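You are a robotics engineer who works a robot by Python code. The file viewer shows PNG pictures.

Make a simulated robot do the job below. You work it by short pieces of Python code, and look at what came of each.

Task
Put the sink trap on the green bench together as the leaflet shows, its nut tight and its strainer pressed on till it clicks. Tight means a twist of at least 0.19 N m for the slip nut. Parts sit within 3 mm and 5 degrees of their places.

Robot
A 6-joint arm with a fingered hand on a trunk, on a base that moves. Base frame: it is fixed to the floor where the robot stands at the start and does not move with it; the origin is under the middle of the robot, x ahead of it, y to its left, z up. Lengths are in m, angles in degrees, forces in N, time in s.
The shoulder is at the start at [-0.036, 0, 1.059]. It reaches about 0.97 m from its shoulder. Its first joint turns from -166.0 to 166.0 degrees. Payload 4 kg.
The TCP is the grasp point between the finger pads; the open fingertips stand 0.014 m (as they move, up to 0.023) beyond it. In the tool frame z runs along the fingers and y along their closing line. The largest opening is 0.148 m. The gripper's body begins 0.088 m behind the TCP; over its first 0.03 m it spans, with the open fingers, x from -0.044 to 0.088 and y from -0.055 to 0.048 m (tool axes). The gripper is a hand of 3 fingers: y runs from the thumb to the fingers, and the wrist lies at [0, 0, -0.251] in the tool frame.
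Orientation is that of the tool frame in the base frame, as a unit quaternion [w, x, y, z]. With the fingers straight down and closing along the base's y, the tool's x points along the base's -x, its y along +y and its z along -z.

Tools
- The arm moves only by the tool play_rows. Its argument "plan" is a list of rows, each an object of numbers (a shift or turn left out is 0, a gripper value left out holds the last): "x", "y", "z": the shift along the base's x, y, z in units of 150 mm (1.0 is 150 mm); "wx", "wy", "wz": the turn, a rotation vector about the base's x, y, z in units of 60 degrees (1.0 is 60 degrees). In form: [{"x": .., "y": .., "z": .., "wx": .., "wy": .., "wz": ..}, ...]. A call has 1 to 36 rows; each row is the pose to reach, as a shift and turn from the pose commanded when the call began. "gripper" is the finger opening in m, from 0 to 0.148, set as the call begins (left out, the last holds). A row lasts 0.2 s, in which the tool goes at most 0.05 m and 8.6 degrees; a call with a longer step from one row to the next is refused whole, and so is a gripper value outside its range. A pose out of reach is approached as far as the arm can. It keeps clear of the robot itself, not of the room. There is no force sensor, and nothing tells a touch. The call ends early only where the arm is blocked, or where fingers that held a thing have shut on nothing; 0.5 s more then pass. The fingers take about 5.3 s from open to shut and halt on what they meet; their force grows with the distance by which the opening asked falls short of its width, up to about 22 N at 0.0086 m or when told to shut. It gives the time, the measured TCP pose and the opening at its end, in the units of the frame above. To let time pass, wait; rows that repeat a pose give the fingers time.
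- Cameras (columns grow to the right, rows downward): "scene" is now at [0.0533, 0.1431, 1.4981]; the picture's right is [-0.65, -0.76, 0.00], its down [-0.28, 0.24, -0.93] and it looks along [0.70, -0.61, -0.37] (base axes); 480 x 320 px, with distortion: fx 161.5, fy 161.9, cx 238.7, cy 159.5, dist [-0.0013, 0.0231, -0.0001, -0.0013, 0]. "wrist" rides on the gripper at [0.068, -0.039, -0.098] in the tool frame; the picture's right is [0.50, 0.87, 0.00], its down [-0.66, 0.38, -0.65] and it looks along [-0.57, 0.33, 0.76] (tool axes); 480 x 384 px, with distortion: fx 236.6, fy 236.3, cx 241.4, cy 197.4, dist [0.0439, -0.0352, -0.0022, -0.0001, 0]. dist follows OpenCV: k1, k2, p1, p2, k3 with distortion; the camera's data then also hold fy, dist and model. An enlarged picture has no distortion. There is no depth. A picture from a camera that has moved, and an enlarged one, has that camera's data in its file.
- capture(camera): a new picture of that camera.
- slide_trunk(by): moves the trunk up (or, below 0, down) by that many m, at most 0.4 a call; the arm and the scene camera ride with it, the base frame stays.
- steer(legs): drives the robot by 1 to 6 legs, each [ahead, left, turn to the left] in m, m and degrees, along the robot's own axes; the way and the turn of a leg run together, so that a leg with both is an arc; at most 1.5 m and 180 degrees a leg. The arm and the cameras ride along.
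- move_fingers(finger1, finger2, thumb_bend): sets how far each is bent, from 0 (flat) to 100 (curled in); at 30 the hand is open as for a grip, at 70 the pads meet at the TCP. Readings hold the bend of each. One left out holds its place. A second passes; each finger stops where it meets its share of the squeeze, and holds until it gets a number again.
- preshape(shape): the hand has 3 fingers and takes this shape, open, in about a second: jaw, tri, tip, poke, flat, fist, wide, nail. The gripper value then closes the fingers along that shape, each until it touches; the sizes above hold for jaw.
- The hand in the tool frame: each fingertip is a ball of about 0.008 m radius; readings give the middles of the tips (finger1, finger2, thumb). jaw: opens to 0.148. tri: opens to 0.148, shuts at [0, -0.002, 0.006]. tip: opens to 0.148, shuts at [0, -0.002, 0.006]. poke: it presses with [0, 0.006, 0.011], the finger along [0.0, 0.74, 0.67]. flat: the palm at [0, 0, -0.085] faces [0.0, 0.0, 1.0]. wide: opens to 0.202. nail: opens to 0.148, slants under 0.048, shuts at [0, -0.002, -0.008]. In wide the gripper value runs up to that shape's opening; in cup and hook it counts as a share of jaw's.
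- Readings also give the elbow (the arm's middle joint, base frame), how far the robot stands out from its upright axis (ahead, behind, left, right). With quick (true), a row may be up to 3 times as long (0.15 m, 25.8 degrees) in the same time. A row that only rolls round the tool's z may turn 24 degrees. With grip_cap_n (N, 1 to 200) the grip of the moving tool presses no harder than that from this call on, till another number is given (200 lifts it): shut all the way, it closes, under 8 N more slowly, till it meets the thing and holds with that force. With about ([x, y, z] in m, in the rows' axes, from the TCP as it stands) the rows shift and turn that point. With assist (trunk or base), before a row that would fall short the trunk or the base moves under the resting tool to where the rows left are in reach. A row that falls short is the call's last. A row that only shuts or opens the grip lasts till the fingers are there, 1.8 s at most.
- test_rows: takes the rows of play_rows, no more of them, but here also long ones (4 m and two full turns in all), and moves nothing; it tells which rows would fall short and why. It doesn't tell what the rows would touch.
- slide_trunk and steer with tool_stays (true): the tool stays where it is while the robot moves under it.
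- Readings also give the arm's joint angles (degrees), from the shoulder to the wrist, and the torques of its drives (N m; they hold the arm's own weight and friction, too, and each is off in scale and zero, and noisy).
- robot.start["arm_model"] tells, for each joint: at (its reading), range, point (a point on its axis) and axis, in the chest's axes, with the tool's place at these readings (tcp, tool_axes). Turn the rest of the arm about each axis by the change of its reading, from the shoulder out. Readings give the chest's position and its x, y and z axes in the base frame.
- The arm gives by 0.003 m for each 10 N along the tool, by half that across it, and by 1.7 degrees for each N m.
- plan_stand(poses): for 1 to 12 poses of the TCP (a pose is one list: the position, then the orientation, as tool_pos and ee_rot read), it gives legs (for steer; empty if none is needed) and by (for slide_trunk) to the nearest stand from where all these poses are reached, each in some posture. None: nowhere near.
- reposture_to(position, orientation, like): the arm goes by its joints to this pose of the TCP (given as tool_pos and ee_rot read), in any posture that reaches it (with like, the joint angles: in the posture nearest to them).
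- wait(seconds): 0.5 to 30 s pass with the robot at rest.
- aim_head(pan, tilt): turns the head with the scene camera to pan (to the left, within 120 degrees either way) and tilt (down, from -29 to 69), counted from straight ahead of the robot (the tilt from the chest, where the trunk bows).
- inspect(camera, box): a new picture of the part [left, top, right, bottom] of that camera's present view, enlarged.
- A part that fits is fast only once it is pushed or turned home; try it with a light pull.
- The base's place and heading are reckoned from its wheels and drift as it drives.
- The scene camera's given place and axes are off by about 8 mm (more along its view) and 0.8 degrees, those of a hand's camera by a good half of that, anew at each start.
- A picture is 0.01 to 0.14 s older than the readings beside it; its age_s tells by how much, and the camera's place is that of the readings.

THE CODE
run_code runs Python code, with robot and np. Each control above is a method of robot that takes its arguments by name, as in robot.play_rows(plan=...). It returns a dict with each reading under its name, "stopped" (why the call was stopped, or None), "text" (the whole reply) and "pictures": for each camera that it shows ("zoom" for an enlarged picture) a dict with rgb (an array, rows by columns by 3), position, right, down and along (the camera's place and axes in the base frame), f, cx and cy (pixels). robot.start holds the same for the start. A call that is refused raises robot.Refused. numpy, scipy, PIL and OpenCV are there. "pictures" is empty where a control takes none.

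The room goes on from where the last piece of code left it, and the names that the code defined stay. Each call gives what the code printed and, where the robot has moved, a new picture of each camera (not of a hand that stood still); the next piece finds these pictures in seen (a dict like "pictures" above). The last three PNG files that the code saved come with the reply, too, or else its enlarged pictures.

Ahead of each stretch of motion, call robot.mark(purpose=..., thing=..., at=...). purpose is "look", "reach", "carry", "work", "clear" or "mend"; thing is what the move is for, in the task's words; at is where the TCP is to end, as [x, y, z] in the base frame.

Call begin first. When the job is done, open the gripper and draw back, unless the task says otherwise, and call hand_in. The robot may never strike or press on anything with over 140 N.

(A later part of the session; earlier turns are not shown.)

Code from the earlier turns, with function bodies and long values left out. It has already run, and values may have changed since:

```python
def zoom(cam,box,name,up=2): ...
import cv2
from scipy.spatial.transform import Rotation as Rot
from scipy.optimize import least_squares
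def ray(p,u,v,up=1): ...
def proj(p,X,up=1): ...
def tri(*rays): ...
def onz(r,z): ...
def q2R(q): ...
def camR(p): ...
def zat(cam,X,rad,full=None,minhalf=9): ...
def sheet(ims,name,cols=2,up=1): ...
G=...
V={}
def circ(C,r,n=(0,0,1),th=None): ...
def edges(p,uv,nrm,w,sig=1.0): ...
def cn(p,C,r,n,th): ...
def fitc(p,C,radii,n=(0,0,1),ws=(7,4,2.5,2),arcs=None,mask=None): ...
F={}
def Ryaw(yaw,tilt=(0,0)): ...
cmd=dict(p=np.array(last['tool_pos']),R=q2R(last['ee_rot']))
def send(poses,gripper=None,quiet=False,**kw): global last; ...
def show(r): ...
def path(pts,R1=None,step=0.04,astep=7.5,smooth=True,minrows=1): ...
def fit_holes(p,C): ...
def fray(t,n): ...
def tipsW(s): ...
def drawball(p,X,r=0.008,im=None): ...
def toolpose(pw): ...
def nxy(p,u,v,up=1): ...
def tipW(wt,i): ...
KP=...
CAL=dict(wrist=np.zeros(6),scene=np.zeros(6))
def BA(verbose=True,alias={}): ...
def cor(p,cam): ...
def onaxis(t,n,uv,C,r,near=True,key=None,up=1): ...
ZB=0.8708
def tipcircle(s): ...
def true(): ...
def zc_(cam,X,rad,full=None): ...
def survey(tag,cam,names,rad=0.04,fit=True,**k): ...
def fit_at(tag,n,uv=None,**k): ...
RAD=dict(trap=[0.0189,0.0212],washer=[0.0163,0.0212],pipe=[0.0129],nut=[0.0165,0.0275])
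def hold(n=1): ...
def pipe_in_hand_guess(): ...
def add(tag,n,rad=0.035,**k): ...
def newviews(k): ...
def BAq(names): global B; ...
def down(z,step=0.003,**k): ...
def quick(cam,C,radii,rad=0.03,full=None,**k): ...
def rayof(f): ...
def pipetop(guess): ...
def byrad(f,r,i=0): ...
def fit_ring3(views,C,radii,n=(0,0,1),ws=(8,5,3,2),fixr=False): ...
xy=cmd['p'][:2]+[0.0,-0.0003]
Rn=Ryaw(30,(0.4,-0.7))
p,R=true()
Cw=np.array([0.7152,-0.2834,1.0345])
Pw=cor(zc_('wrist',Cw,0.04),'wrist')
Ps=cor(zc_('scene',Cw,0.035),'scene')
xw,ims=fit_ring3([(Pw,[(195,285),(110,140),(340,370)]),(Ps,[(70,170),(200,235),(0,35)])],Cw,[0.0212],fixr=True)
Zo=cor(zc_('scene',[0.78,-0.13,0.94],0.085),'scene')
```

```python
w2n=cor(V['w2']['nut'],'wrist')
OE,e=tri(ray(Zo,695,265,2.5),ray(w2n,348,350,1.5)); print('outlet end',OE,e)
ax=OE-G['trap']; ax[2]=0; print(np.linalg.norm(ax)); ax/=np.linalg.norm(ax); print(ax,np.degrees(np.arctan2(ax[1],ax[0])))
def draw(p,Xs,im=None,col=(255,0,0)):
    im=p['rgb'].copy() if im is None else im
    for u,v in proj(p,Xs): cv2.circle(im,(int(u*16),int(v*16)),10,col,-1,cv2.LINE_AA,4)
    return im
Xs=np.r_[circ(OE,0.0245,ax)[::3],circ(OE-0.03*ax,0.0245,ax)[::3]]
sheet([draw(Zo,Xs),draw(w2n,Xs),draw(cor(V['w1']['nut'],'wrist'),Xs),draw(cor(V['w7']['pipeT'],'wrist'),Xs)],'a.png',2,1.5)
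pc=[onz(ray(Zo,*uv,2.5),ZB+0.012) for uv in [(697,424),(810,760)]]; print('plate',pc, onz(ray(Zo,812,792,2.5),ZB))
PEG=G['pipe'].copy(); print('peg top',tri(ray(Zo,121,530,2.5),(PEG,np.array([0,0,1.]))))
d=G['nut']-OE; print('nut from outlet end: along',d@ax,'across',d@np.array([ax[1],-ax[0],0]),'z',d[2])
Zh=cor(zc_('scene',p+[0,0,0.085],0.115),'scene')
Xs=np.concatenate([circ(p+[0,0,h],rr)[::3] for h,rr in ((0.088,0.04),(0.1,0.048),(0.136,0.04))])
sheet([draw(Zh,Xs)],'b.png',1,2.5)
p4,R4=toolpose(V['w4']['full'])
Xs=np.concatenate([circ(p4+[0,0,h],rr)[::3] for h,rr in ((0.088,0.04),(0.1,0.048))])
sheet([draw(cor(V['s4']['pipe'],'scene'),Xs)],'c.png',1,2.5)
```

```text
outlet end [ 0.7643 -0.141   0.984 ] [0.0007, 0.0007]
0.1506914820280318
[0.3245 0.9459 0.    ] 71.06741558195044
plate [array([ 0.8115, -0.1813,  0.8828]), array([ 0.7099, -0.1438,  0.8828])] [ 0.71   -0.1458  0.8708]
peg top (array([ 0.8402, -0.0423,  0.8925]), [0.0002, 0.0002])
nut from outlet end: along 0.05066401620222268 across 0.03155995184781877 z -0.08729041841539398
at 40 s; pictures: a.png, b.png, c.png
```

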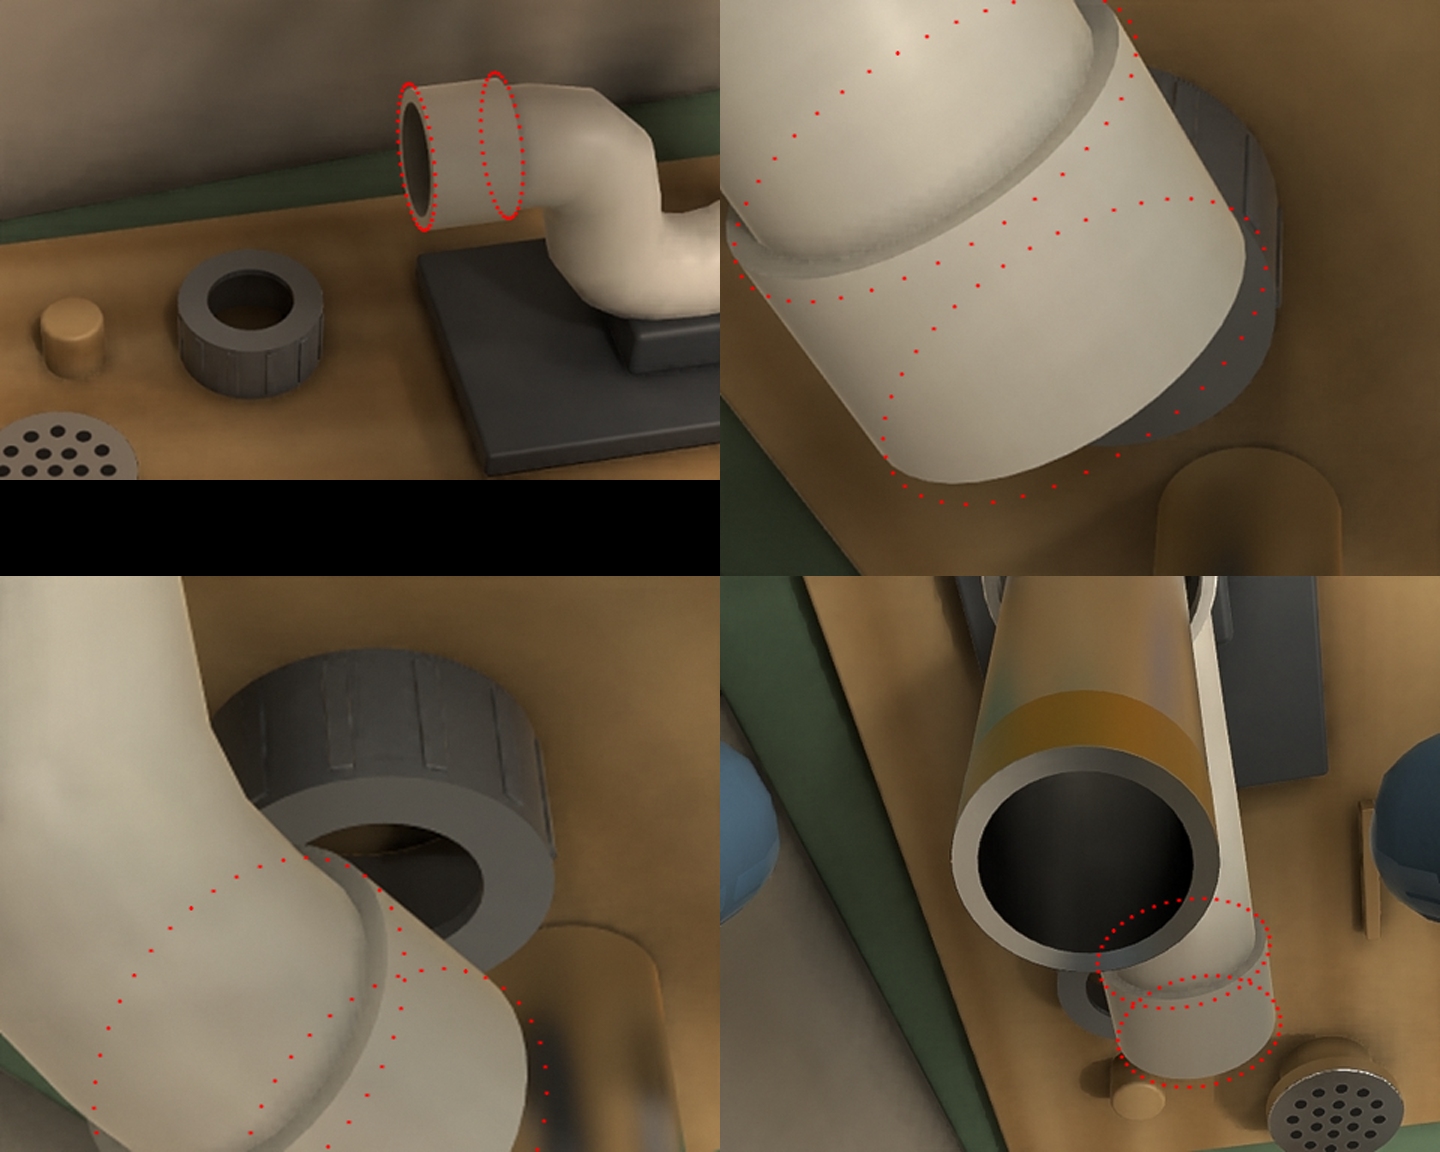

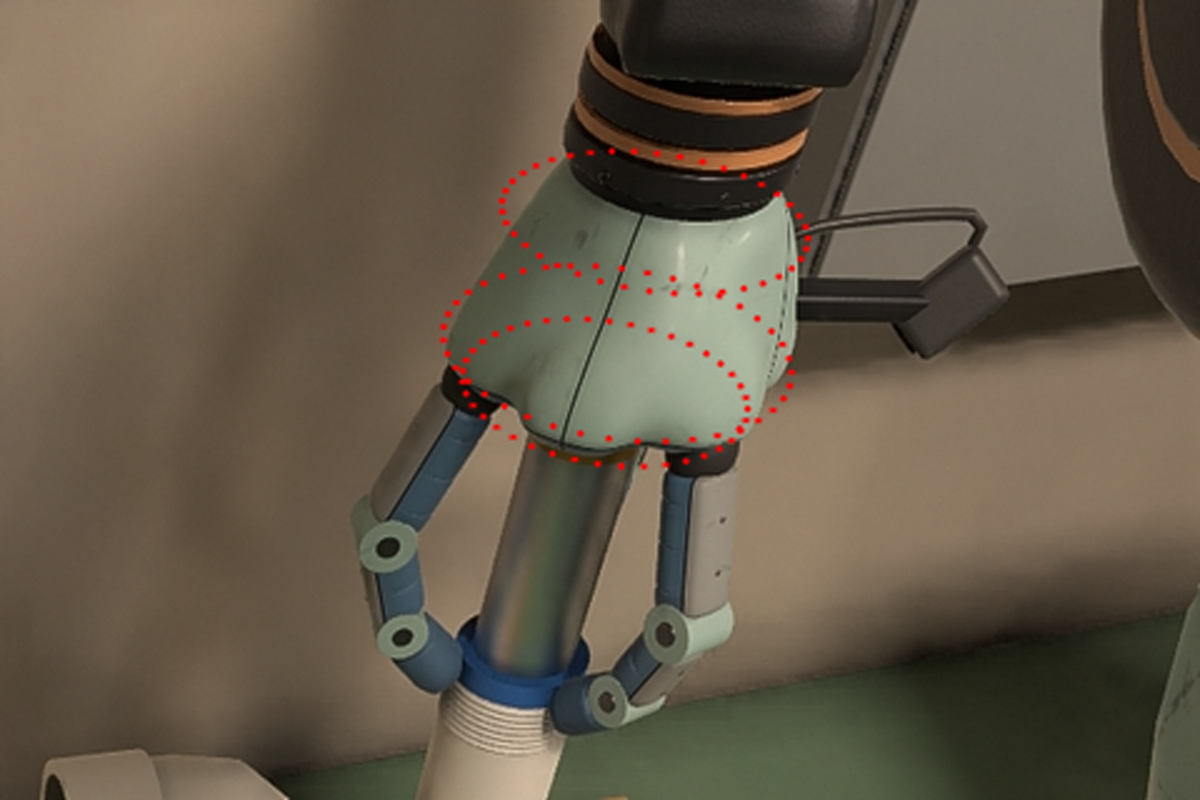

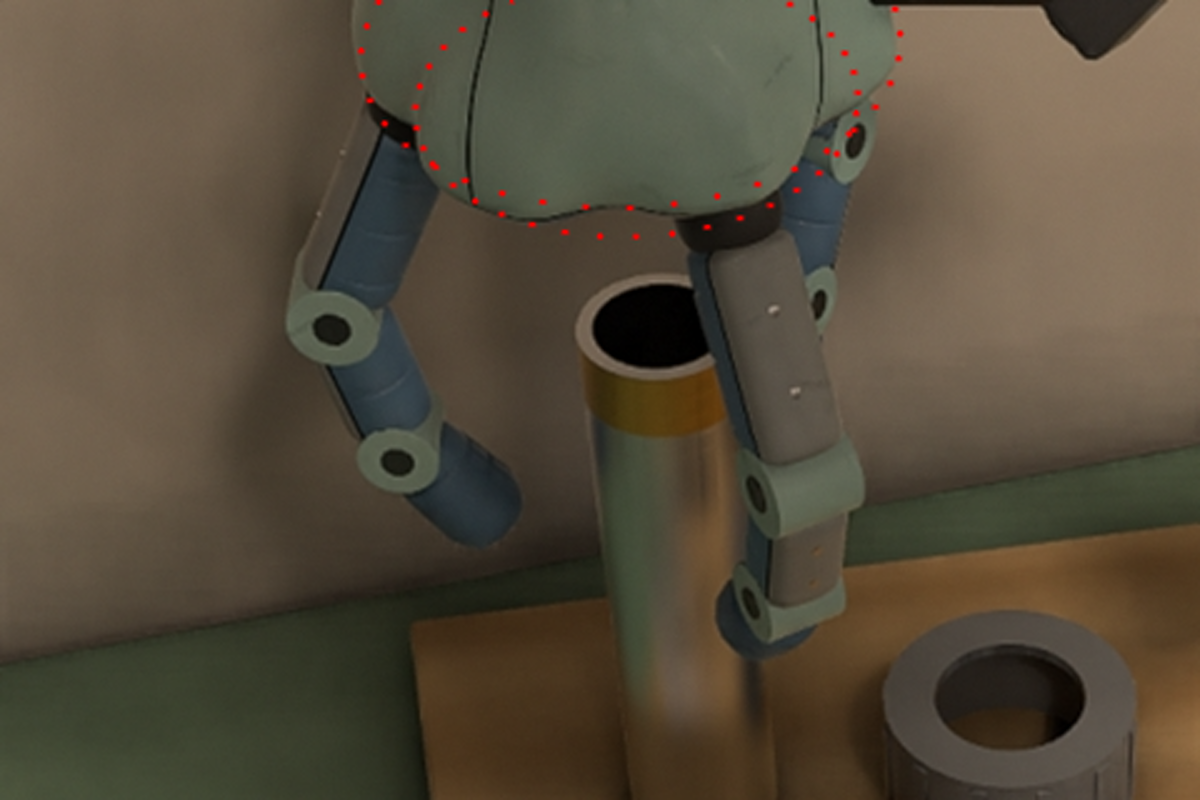

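```python
robot.mark(purpose='clear',thing='blue washer',at=[0.7145,-0.283,1.155])
p0=cmd['p'].copy(); Rk=cmd['R'].copy()
rows=[(p0+[0,0,0.0015],Rk),(p0+[0,0,0.0025],Rk),(p0+[0.0005,0,0.004],Rk)]
rows+=[(np.array([0.7145,-0.283,z]),Ryaw(y)) for z,y in ((1.045,28),(1.062,23),(1.085,16),(1.11,8),(1.133,1),(1.15,-4),(1.156,-6))]
r=send(rows,gripper=0.072)
p,R=true()
Cw=np.array([0.7152,-0.2834,1.0345])
Pw=cor(zc_('wrist',Cw,0.04),'wrist');Ps=cor(zc_('scene',Cw,0.035),'scene')
xw,ims=fit_ring3([(Pw,[(170,310)]),(Ps,[(10,235)])],Cw,[0.0212],fixr=True,ws=(4,3,2))
X,ims2=pipetop(G['pipeT'])
sheet(ims+ims2,'a.png',2,1.5)
nx,ny=G['nut'][:2]+[-0.0003,0.001]
print(send([([nx,ny,1.15],Ryaw(-80)),([nx,ny,1.02],Ryaw(-117)),([nx,ny,0.895],Ryaw(-117))],test=True))
robot.mark(purpose='reach',thing='slip nut',at=[nx,ny,0.896])
r=send(path([[nx-0.01,ny-0.02,1.156],[nx,ny,1.025]],Ryaw(-117),step=0.035,astep=8.3,smooth=0.07))
p,R=true()
newviews(9)
ims=[add('w9','nut',0.045,ws=(12,7,4,2)),add('s9','nut'),add('s9','strainer'),draw(cor(V['w9']['full'],'wrist'),circ(OE,0.024,ax)[::3])]
sheet(ims,'b.png',2,1.5)
```

```text
t 42.8 stopped None pos [0.714, -0.2835, 1.157] err mm [-0.5 -0.5  1. ] rot err [-0.11  0.12 -0.07] grip 0.0728 bend [51.0, 51.0, 50.0]
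   tips [[0.038, 0.0217, 0.0062], [-0.0381, 0.0223, 0.0064], [-0.0005, -0.0443, 0.0058]] 
   q [35.9, 17.9, 0.0, 65.0, 5.8, 89.0, -119.1] tau [0.99, -17.7, 0.97, -7.37, 0.01, 0.18, -0.04] chest [0.2189, 0.0005, 1.0652]
true [ 0.713  -0.2839  1.1569] err mm [-1.5 -0.9  0.9] rot [ 0.05  0.18 -0.1 ] tip centre [ 0.7132 -0.2841  1.1508] r 0.0441
ring [ 0.7155 -0.2836  1.034 ] lean deg [ 0.93 -0.32] r [21.4936] med 0.27
pipe top [ 0.7158 -0.2837  1.1209] [0.0, 0.0] [0.013] [0.0128] 1.0 0.963855421686747
every row is in reach
fingertips at the last pose, as now bent (base frame): [[0.848, -0.079, 0.89], [0.813, -0.146, 0.89], [0.771, -0.083, 0.89]]
t 46.7 stopped None pos [0.8112, -0.1014, 1.026] err mm [0.9 0.9 1. ] rot err [0.08 0.32 0.18] grip 0.0728 bend [51.0, 51.0, 50.0]
   tips [[0.038, 0.0217, 0.0062], [-0.0381, 0.0223, 0.0064], [-0.0005, -0.0443, 0.0058]] 
   q [11.7, 23.0, 0.0, 76.3, 2.2, 71.2, 14.9] tau [0.42, -20.63, 0.75, -7.1, 0.09, 0.05, -0.07] chest [0.2188, 0.0006, 1.0651]
true [ 0.8109 -0.1023  1.0249] err mm [ 0.7  0.1 -0.1] rot [0.09 0.26 0.1 ] tip centre [ 0.8106 -0.1024  1.0187] r 0.0441
w9 nut [ 0.8093 -0.1043  0.8967] [16.5604 27.5924] 0.12 0.93
s9 nut [ 0.8107 -0.1033  0.8967] [16.4912 27.5004] 0.12 0.95
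s9 strainer [0.7681 0.0011 0.9009] [18.5074] 0.03 19
at 47 s; pictures: scene, wrist, a.png, b.png
```

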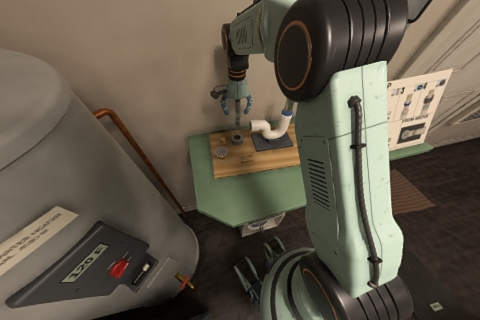

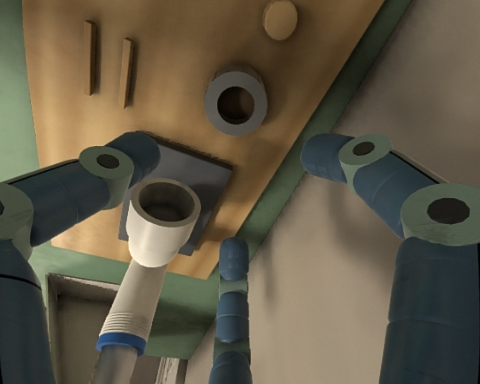

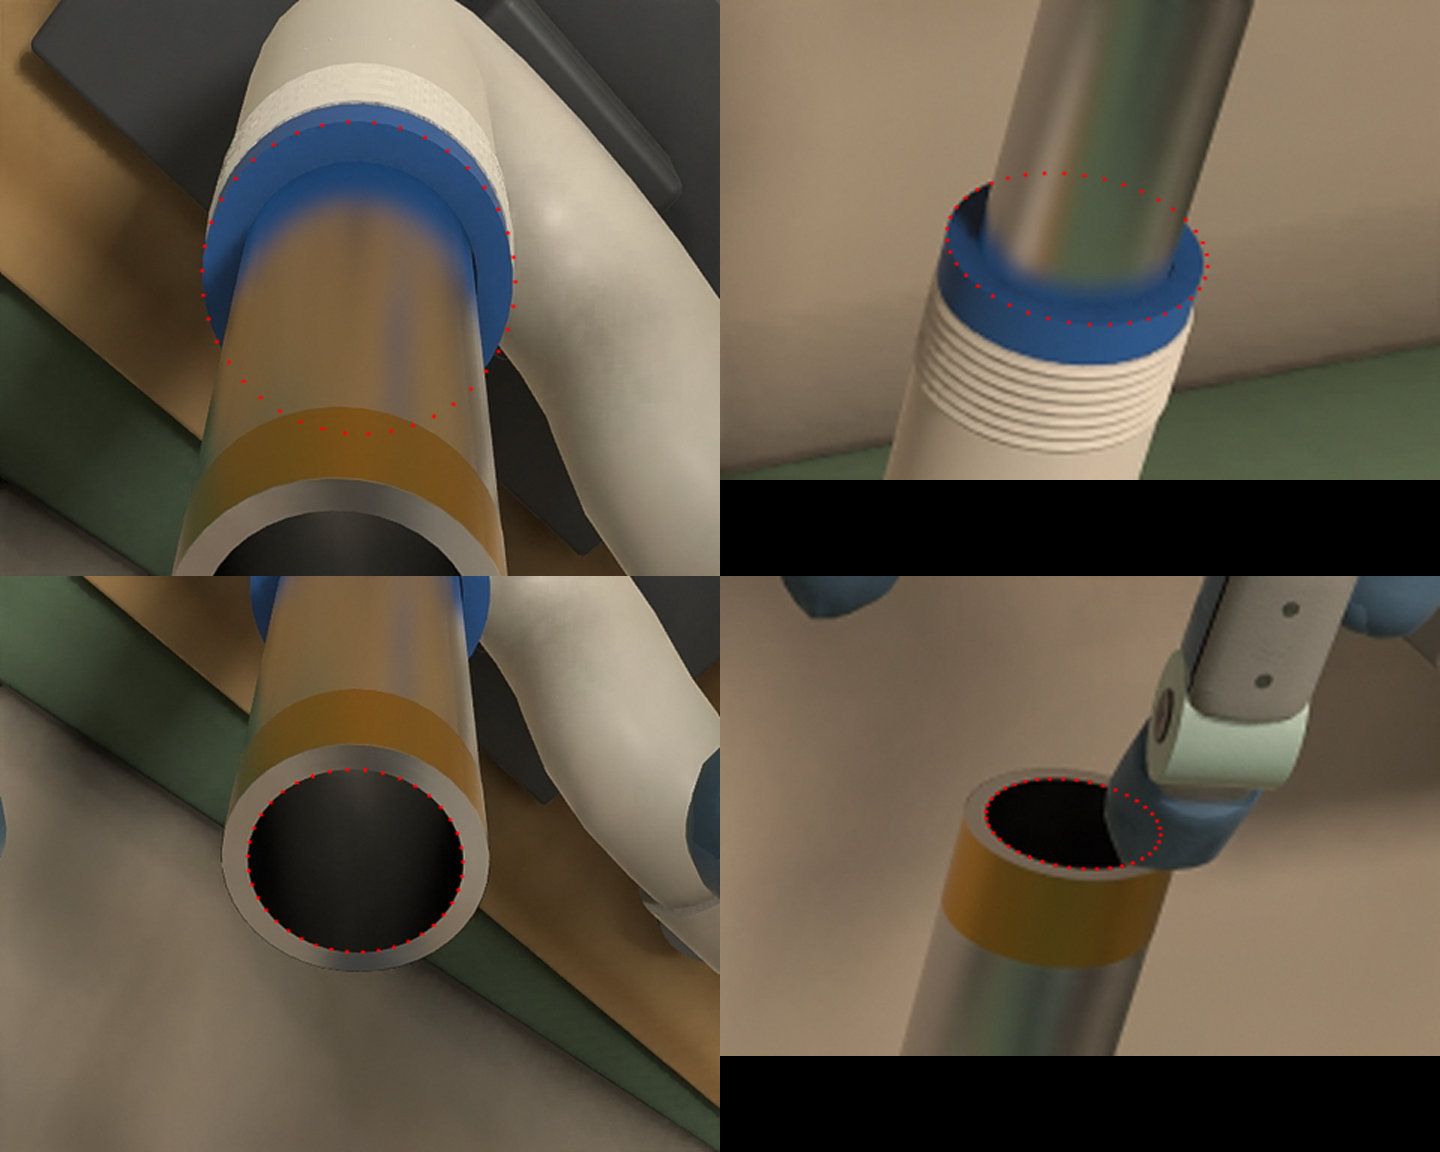

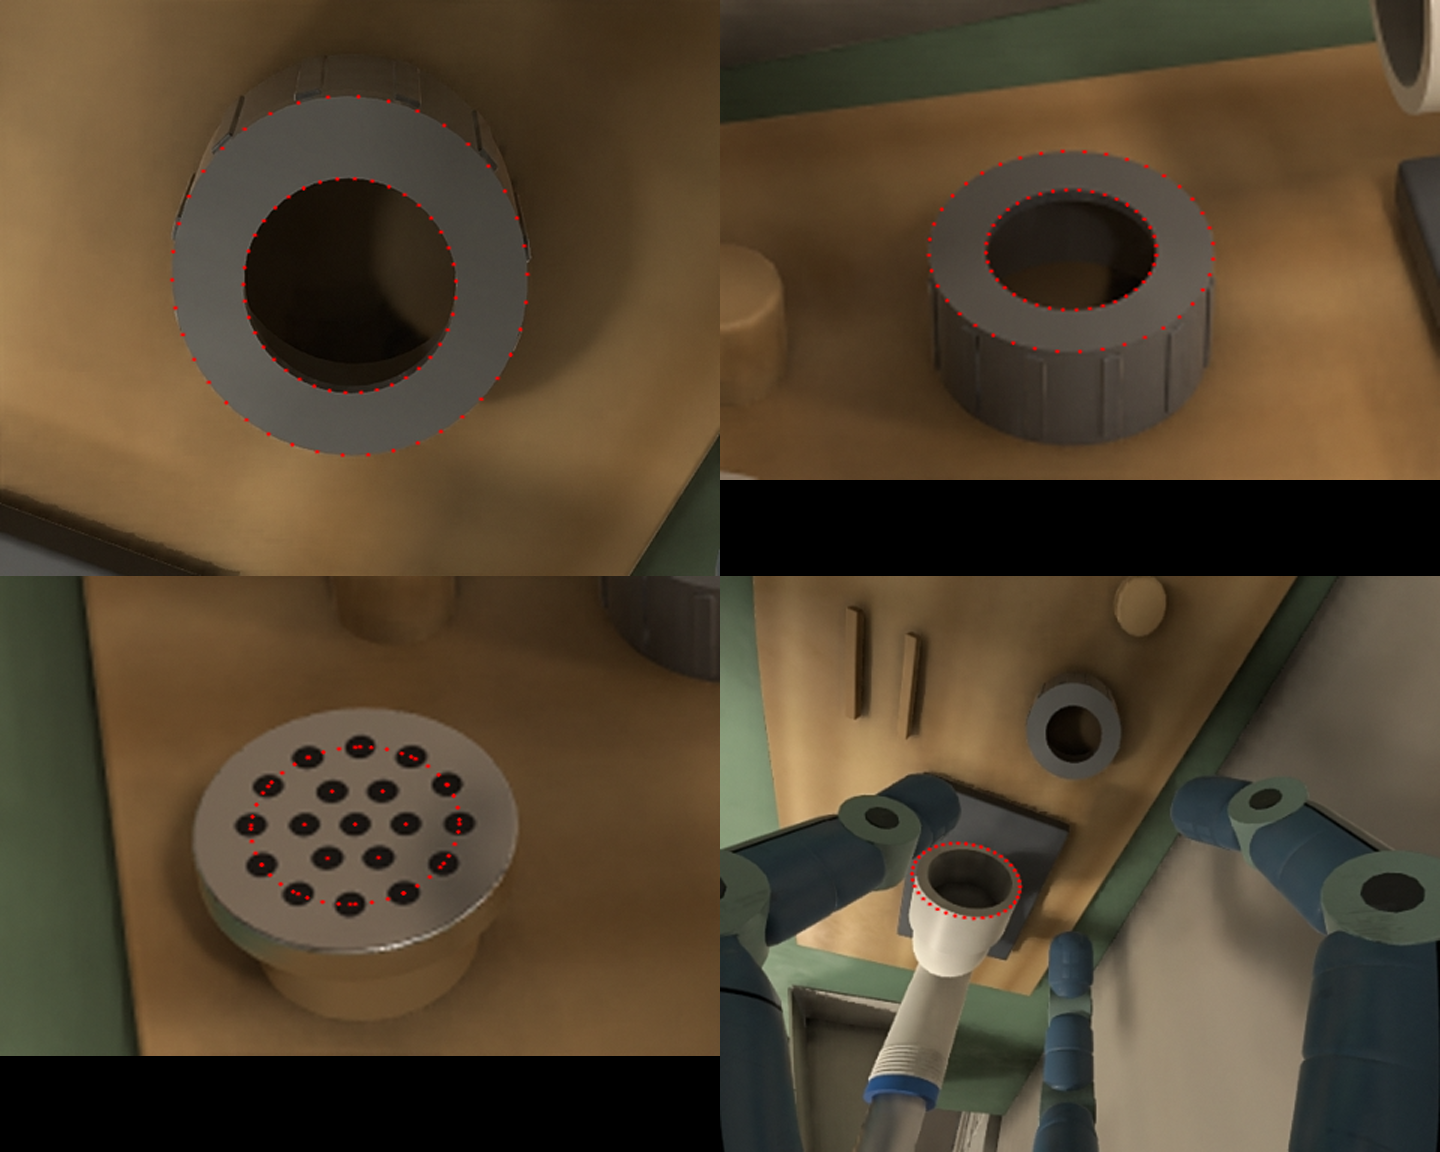

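```python
import inspect as _i
SIGV=dict(wrist=np.r_[[.0005]*3,[.0015]*3],scene=np.r_[[.0002]*3,[.0005]*3])
def BA(verbose=True):
    obs=[(t,n,f) for (t,n),f in F.items()]
    names=sorted({n for _,n,_ in obs}); views=sorted({t for t,_,_ in obs}|{k[0] for k in KP})
    x0=np.r_[CAL['wrist'],CAL['scene'],np.concatenate([next(np.r_[f['C'],f['r'][0]] for _,m,f in obs if m==n) for n in names]),np.zeros(6*len(views))]
    sv=np.concatenate([SIGV[V[t]['cam']] for t in views])
    def cam(x,t):
        p=V[t]['full']; c=(x[:6] if V[t]['cam']=='wrist' else x[6:12])+x[12+4*len(names)+6*views.index(t):][:6]
        R=camR(p); return p['position']+R@c[:3],R@Rot.from_rotvec(c[3:]).as_matrix()
    def res(x):
        cs={t:cam(x,t) for t in views}
        o=[x[:3]/.007,x[3:6]/.009,x[6:9]/.012,x[9:12]/.014,x[12+4*len(names):]/sv]
        for t,n,f in obs:
            P,R=cs[t]; y=x[12+4*names.index(n):][:4]; c=R.T@(y[:3]-P); sg=.00008+.0002*c[2]
            o+=[(c[:2]/c[2]-f['xy'])*c[2]/sg,[(y[3]-f['rd'][0]*c[2])/(.00004+.00006*c[2])]]
        for t,X,xy,sg in KP:
            P,R=cs[t]; c=R.T@(X-P); o.append((c[:2]/c[2]-xy)*c[2]/sg)
        return np.concatenate(o)
    s=least_squares(res,x0,x_scale=1e-3,loss='soft_l1',f_scale=2); x=s.x
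    CAL['wrist']=x[:6];CAL['scene']=x[6:12]
    print('cost',round(s.cost,1),len(s.fun)-len(x),x[:3]*1000,np.degrees(x[3:6]),x[6:9]*1000,np.degrees(x[9:12]))
    return {n:x[12+4*i:][:4] for i,n in enumerate(names)}
BAq(['trap','pipeT','nut','strainer'])
nx,ny=G['nut'][:2]+[-0.0005,0.0006]
r=send(path([[nx,ny,0.935]],step=0.022)+[(np.array([nx,ny,z]),cmd['R']) for z in (0.925,0.916,0.908,0.901,0.8962)])
p,R=true()
f=quick('wrist',G['nut'],RAD['nut'],0.05,ws=(12,7,4,2)); print(f['C'],f['r'],R.T@(byrad(f,0.0275,1)-p))
sheet([f['im'],zc_('scene',G['nut']+[0,0,0.05],0.09)],'a.png',2,1.5)
```

```text
cost 30.8 139 [ 4.0838 -6.8849 13.3194] [-0.0725  0.185  -0.2326] [-13.3108   6.0116  20.1544] [-0.156   0.0553 -0.8716]
trap [ 0.7146 -0.2836  1.0261] 18.84
pipeT [ 0.715  -0.2837  1.1214] 12.88
nut [ 0.8097 -0.1034  0.8972] 16.44
strainer [0.7674 0.0011 0.9016] 18.47
t 49.3 stopped None pos [0.8106, -0.1026, 0.8974] err mm [1.4 0.2 1.2] rot err [0.08 0.32 0.34] grip 0.0728 bend [51.0, 51.0, 50.0]
   tips [[0.038, 0.0217, 0.0062], [-0.0381, 0.0223, 0.0064], [-0.0005, -0.0443, 0.0058]] 
   q [11.4, 30.4, 0.0, 85.8, 2.5, 54.2, 14.4] tau [-0.38, -21.88, 0.54, -5.92, 0.01, 0.03, 0.03] chest [0.2188, 0.0006, 1.0651]
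true [ 0.8096 -0.1029  0.8954] err mm [ 0.4 -0.  -0.8] rot [0.07 0.19 0.3 ] tip centre [ 0.8093 -0.103   0.8893] r 0.0441
[ 0.8094 -0.1024  0.8972] [0.0163 0.0272] [-0.0005  0.     -0.0008]
at 49 s; pictures: scene, wrist, a.png
```

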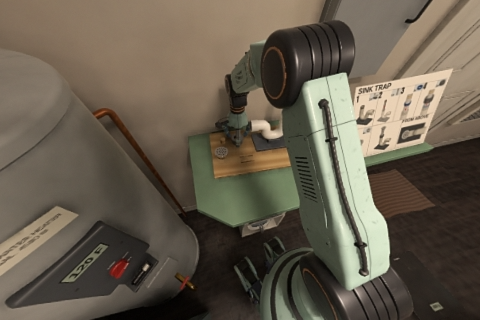

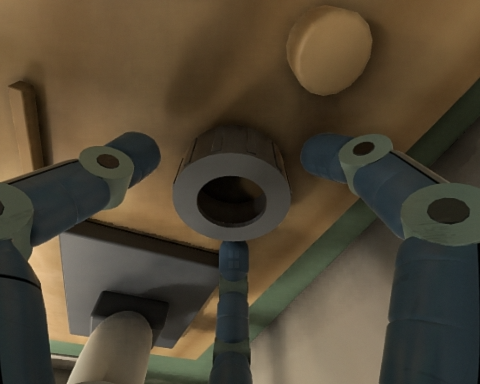

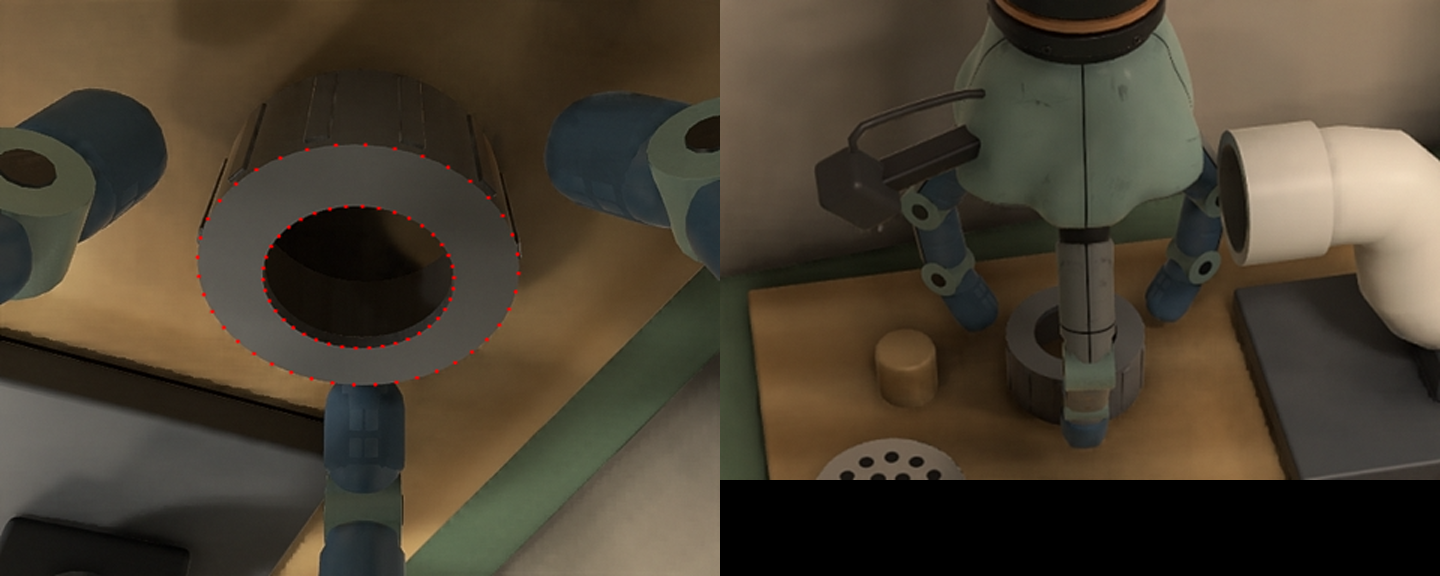

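```python
r=send(hold(1),gripper=0.0,grip_cap_n=200)
p,R=true()
Pw=cor(zc_('wrist',G['nut'],0.045),'wrist')
xn,ims=fit_ring3([(Pw,None)],G['nut'],[0.01648,0.0275],fixr=True)
NH=R.T@(xn[:3]-p); NN=R.T@np.array([xn[3],xn[4],1]); print(NH,NN)
sheet(ims+[zc_('scene',G['nut']+[0,0,0.0],0.05)],'a.png',2,1.5)
```

```text
t 51.0 stopped None pos [0.8107, -0.1026, 0.8976] err mm [1.5 0.2 1.4] rot err [0.04 0.16 0.34] grip 0.051 bend [57.0, 57.0, 56.0]
   tips [[0.0284, 0.0163, 0.0047], [-0.0278, 0.0179, 0.0048], [0.0004, -0.0323, 0.0049]] 
   q [11.4, 30.4, 0.0, 85.8, 2.5, 54.2, 14.4] tau [-0.21, -21.78, 0.49, -6.65, 0.02, 0.08, -0.01] chest [0.2188, 0.0006, 1.0651]
true [ 0.8098 -0.1029  0.8956] err mm [ 0.5 -0.  -0.6] rot [0.06 0.16 0.3 ] tip centre [ 0.81   -0.1032  0.8908] r 0.0327
ring [ 0.81   -0.1041  0.8972] lean deg [-0.4  -0.11] r [16.5061 27.4994] med 0.08
[-0.001   0.0007 -0.0016] [-0.0051 -0.0085 -1.    ]
at 51 s; pictures: scene, wrist, a.png
```

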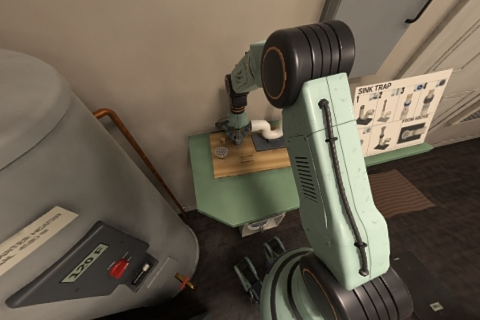

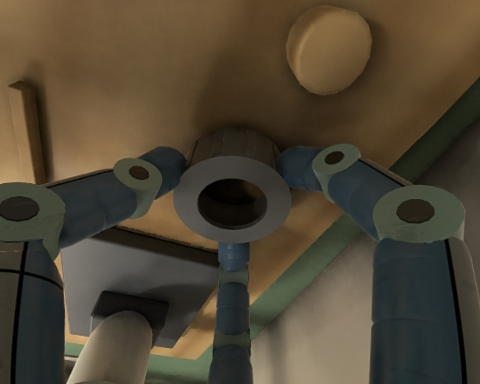

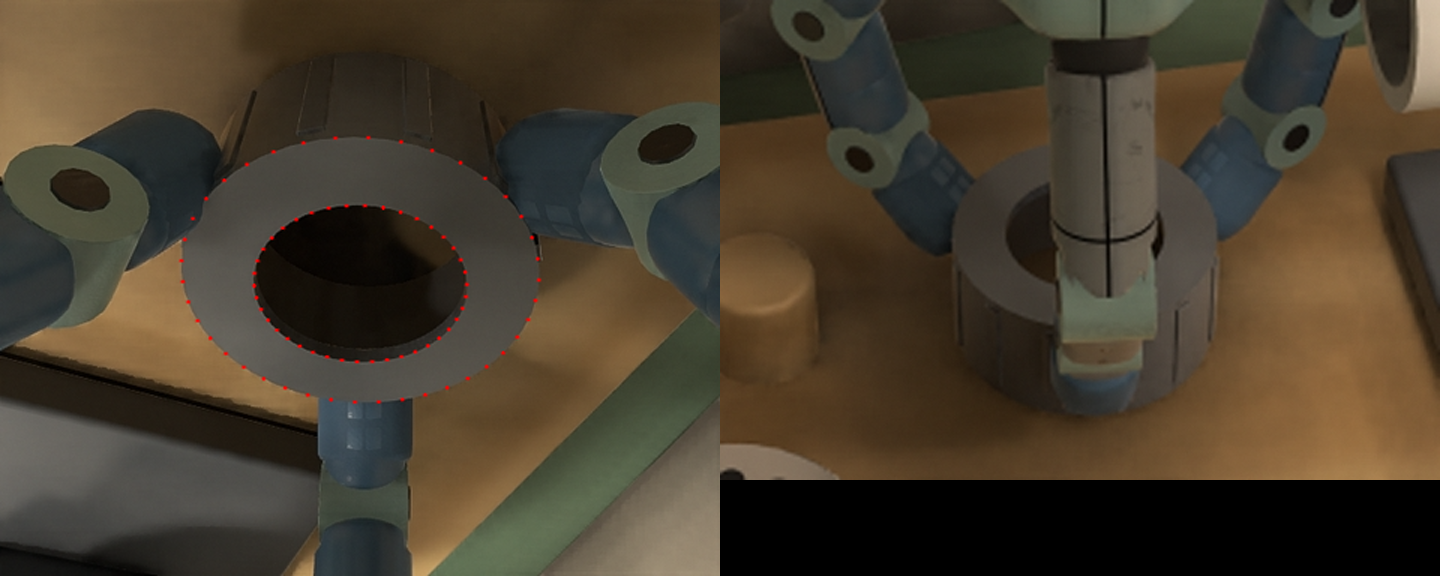

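```python
YAW=40
off=Ryaw(YAW)@NH
tx,ty=G['pipeT'][:2]-off[:2]+[-0.0007,0.0008]
robot.mark(purpose='carry',thing='slip nut',at=[tx,ty,1.045])
p0=cmd['p'].copy()
rows=[(p0+[0.0004,0.001,dz],Ryaw(-117)) for dz in (0.008,0.028,0.058,0.09,0.12)]
n=23; t=np.arange(1,n+1)/n; s=0.65*t+0.35*(3*t**2-2*t**3)
P0=rows[-1][0];P1=np.array([P0[0],P0[1],1.2]);P2=np.array([tx+0.025,ty+0.045,1.178]);P3=np.array([tx,ty,1.168])
for ti,si in zip(t,s):
    rows.append(((1-ti)**3*P0+3*ti*(1-ti)**2*P1+3*ti*ti*(1-ti)*P2+ti**3*P3,Ryaw(-117+(YAW+117)*si)))
rows+=[(np.array([tx,ty,z]),Ryaw(YAW)) for z in (1.16,1.15,1.14,1.133,1.129)]
print(np.array([q for q,_ in rows])[4:],len(rows))
r=send(rows)
p,R=true()
Cn=p+R@NH
Pw=cor(zc_('wrist',Cn,0.04),'wrist');Ps=cor(zc_('scene',Cn-[0,0,0.01],0.04),'scene')
xn,ims=fit_ring3([(Pw,None),(Ps,None)],Cn,[0.01648,0.0275])
x1,_=fit_ring3([(Pw,None)],xn[:3],[0.01648,0.0275],fixr=True); print(R.T@(x1[:3]-p))
sheet(ims+[Pw,Ps],'a.png',2,1.5)
```

```text
[[ 0.8096 -0.1018  1.0162]
 [ 0.8092 -0.1026  1.039 ]
 [ 0.8081 -0.1048  1.0596]
 [ 0.8063 -0.1083  1.0781]
 [ 0.8038 -0.1131  1.0946]
 [ 0.8008 -0.1189  1.1091]
 [ 0.7973 -0.1258  1.1219]
 [ 0.7933 -0.1335  1.133 ]
 [ 0.7889 -0.142   1.1425]
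 [ 0.7841 -0.1511  1.1505]
 [ 0.7791 -0.1608  1.1571]
 [ 0.7739 -0.1709  1.1625]
 [ 0.7684 -0.1813  1.1668]
 [ 0.7629 -0.1919  1.1699]
 [ 0.7573 -0.2026  1.1722]
 [ 0.7517 -0.2133  1.1736]
 [ 0.7462 -0.2238  1.1743]
 [ 0.7408 -0.2341  1.1744]
 [ 0.7355 -0.244   1.174 ]
 [ 0.7305 -0.2534  1.1732]
 [ 0.7258 -0.2622  1.172 ]
 [ 0.7214 -0.2704  1.1707]
 [ 0.7175 -0.2777  1.1694]
 [ 0.7139 -0.284   1.168 ]
 [ 0.7139 -0.284   1.16  ]
 [ 0.7139 -0.284   1.15  ]
 [ 0.7139 -0.284   1.14  ]
 [ 0.7139 -0.284   1.133 ]
 [ 0.7139 -0.284   1.129 ]] 33
t 57.9 stopped None pos [0.7159, -0.285, 1.1292] err mm [ 2.  -1.   0.2] rot err [-0.04  0.11 -0.12] grip 0.051 bend [58.0, 57.0, 56.0]
   tips [[0.0272, 0.0162, 0.0048], [-0.0275, 0.0161, 0.0049], [0.0004, -0.0323, 0.0049]] 
   q [35.6, 18.0, 0.0, 69.5, 5.8, 84.4, -165.4] tau [1.01, -18.67, 0.6, -7.18, -0.01, 0.04, -0.04] chest [0.2188, 0.0006, 1.0651]
true [ 0.7161 -0.2853  1.1279] err mm [ 2.1 -1.3 -1.1] rot [ 0.05  0.09 -0.07] tip centre [ 0.7164 -0.2855  1.1231] r 0.0319
ring [ 0.7161 -0.2849  1.1306] lean deg [ 0.61 -0.01] r [16.3354 27.2042] med 0.22
ring [ 0.7165 -0.2841  1.1296] lean deg [ 0.61 -0.19] r [16.5112 27.4995] med 0.08
[-0.0011  0.0006 -0.0017]
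at 58 s; pictures: scene, wrist, a.png
```

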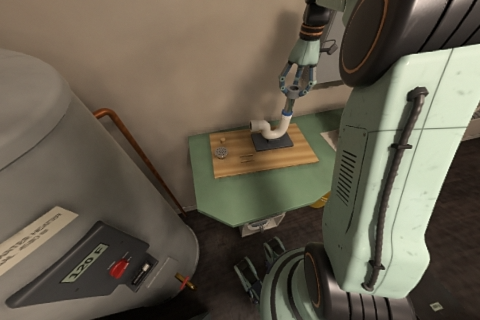

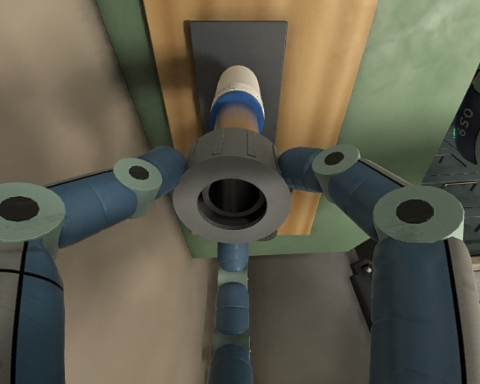

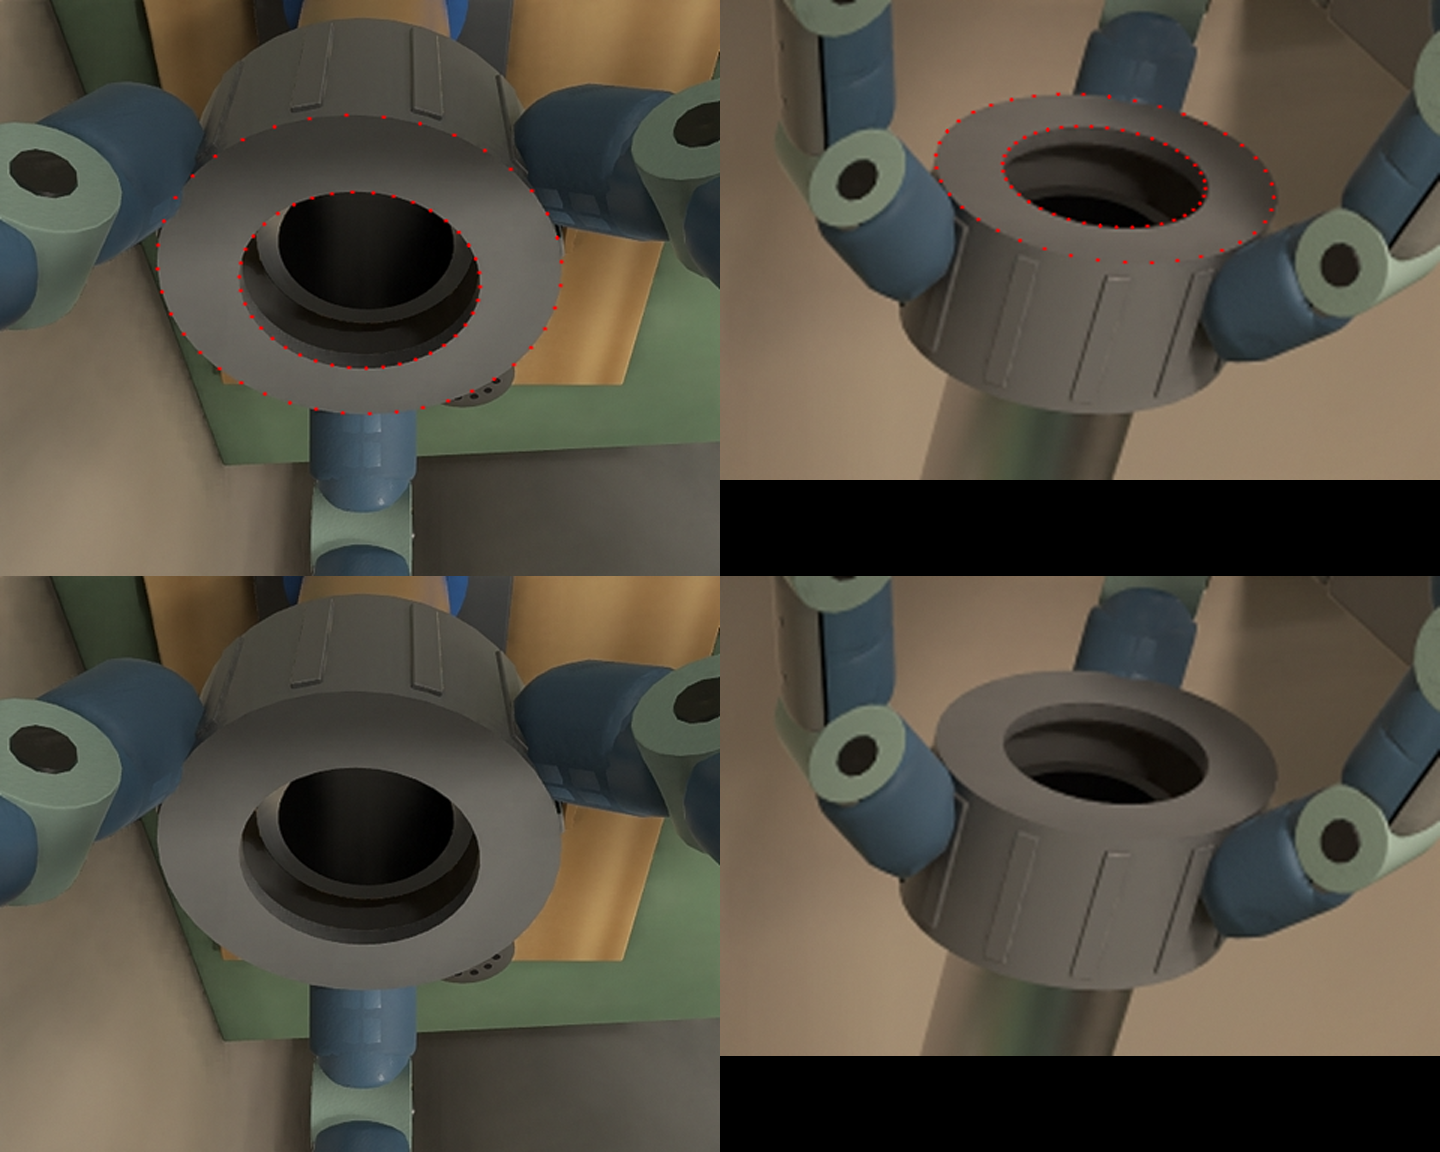

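```python
def bright(p,g=0.5):
    q=dict(p); q['rgb']=(255*(p['rgb']/255.)**g).astype(np.uint8); return q
a=fitc(bright(Pw),G['pipeT'],[0.0129,0.016],arcs=[(-20,160)],ws=(4,3,2,2)); print(a['C'],a['r'],a['med'])
b=fitc(bright(Ps),G['pipeT'],[0.0129,0.016],arcs=[(275,345)],ws=(3,2,2)); print(b['C'],b['r'],b['med'])
sray=(Ps['position'],(lambda d:d/np.linalg.norm(d))(G['pipeT']-Ps['position']))
print('pipe',tri(rayof(a),rayof(b)),tri(rayof(a),sray))
an=fitc(Pw,xn[:3],[0.01648,0.0275]); bn=fitc(Ps,xn[:3],[0.01648,0.0275]); print('nut',tri(rayof(an),rayof(bn)),an['r'],bn['r'])
print('wrist only: pipe',byrad(a,0.016,1),byrad(a,0.0129,0),'nut',byrad(an,0.0275,1))
sheet([a['im'],b['im'],draw(bright(Ps),np.r_[circ(G['pipeT'],0.016)[::3],circ(G['pipeT'],0.0129)[::3],circ(G['pipeT']-[0,0,0.03],0.016)[::3]])],'a.png',2,1.5)
```

```text
[ 0.7157 -0.2845  1.1214] [0.0126 0.0157] 0.07565030115061344
[ 0.7147 -0.2832  1.1214] [0.0127 0.016 ] 0.16130736261976522
pipe (array([ 0.7157, -0.2842,  1.1208]), [0.0002, 0.0002]) (array([ 0.7156, -0.2843,  1.121 ]), [0.0002, 0.0002])
nut (array([ 0.716 , -0.2851,  1.1306]), [0.0001, 0.0001]) [0.0163 0.0272] [0.0164 0.0273]
wrist only: pipe [ 0.7162 -0.2832  1.1197] [ 0.7163 -0.283   1.1195] nut [ 0.7165 -0.284   1.1296]
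at 58 s; pictures: a.png
```

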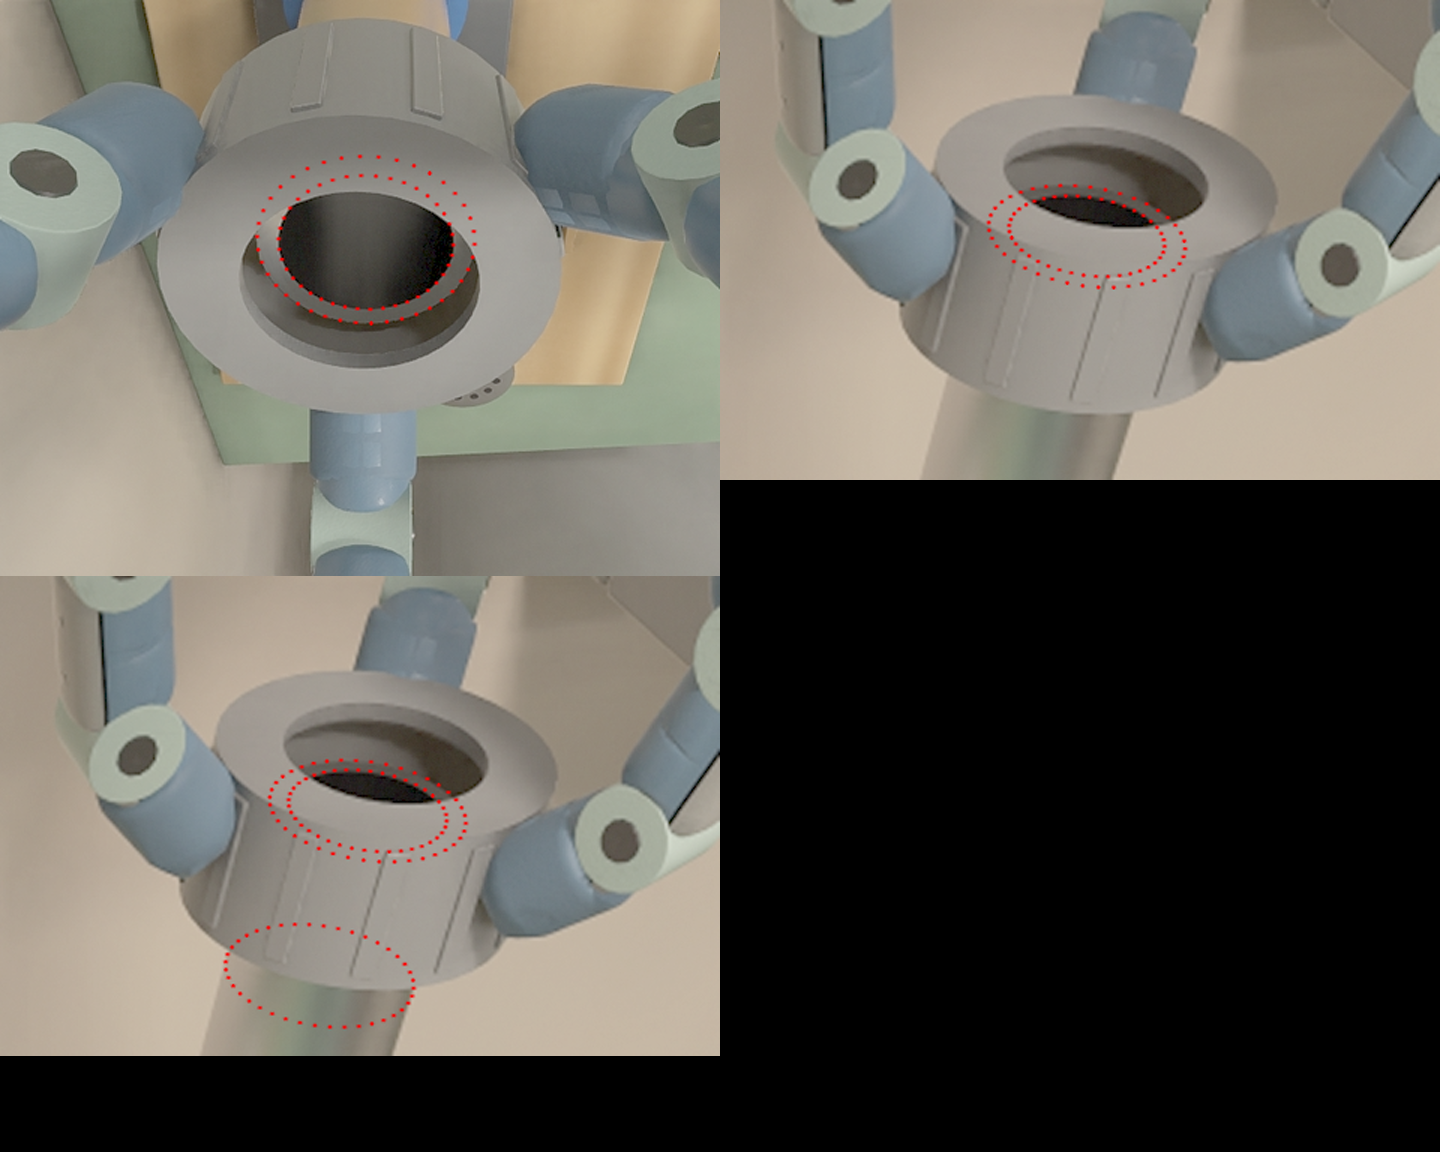

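```python
xy=cmd['p'][:2]+[-0.0003,0.0009]; Rn=Ryaw(YAW,(0,-0.4))
r=send([(np.array([*xy,z]),Rn) for z in (1.127,1.1245,1.122,1.1195,1.117)])
p,R=true()
Cn=p+R@NH
Pw=cor(zc_('wrist',Cn,0.04),'wrist');Ps=cor(zc_('scene',Cn-[0,0,0.01],0.04),'scene')
xn,ims=fit_ring3([(Pw,None),(Ps,None)],Cn,[0.0275])
sheet(ims,'a.png',2,1.5)
```

```text
t 59.3 stopped None pos [0.7148, -0.2834, 1.1179] err mm [ 1.2 -0.3  0.9] rot err [-0.24  0.07 -0.12] grip 0.051 bend [58.0, 57.0, 56.0]
   tips [[0.0272, 0.0162, 0.0048], [-0.0275, 0.0161, 0.0049], [0.0004, -0.0323, 0.0049]] 
   q [35.4, 17.5, 0.0, 72.2, 5.9, 81.7, -165.4] tau [0.68, -18.22, 0.83, -7.11, -0.02, -0.01, -0.02] chest [0.2188, 0.0006, 1.0651]
true [ 0.7143 -0.2838  1.1172] err mm [ 0.7 -0.6  0.2] rot [-0.18  0.02 -0.18] tip centre [ 0.7147 -0.284   1.1124] r 0.0319
ring [ 0.7146 -0.2831  1.1195] lean deg [ 0.25 -0.  ] r [27.3441] med 0.16
at 59 s; pictures: scene, wrist, a.png
```

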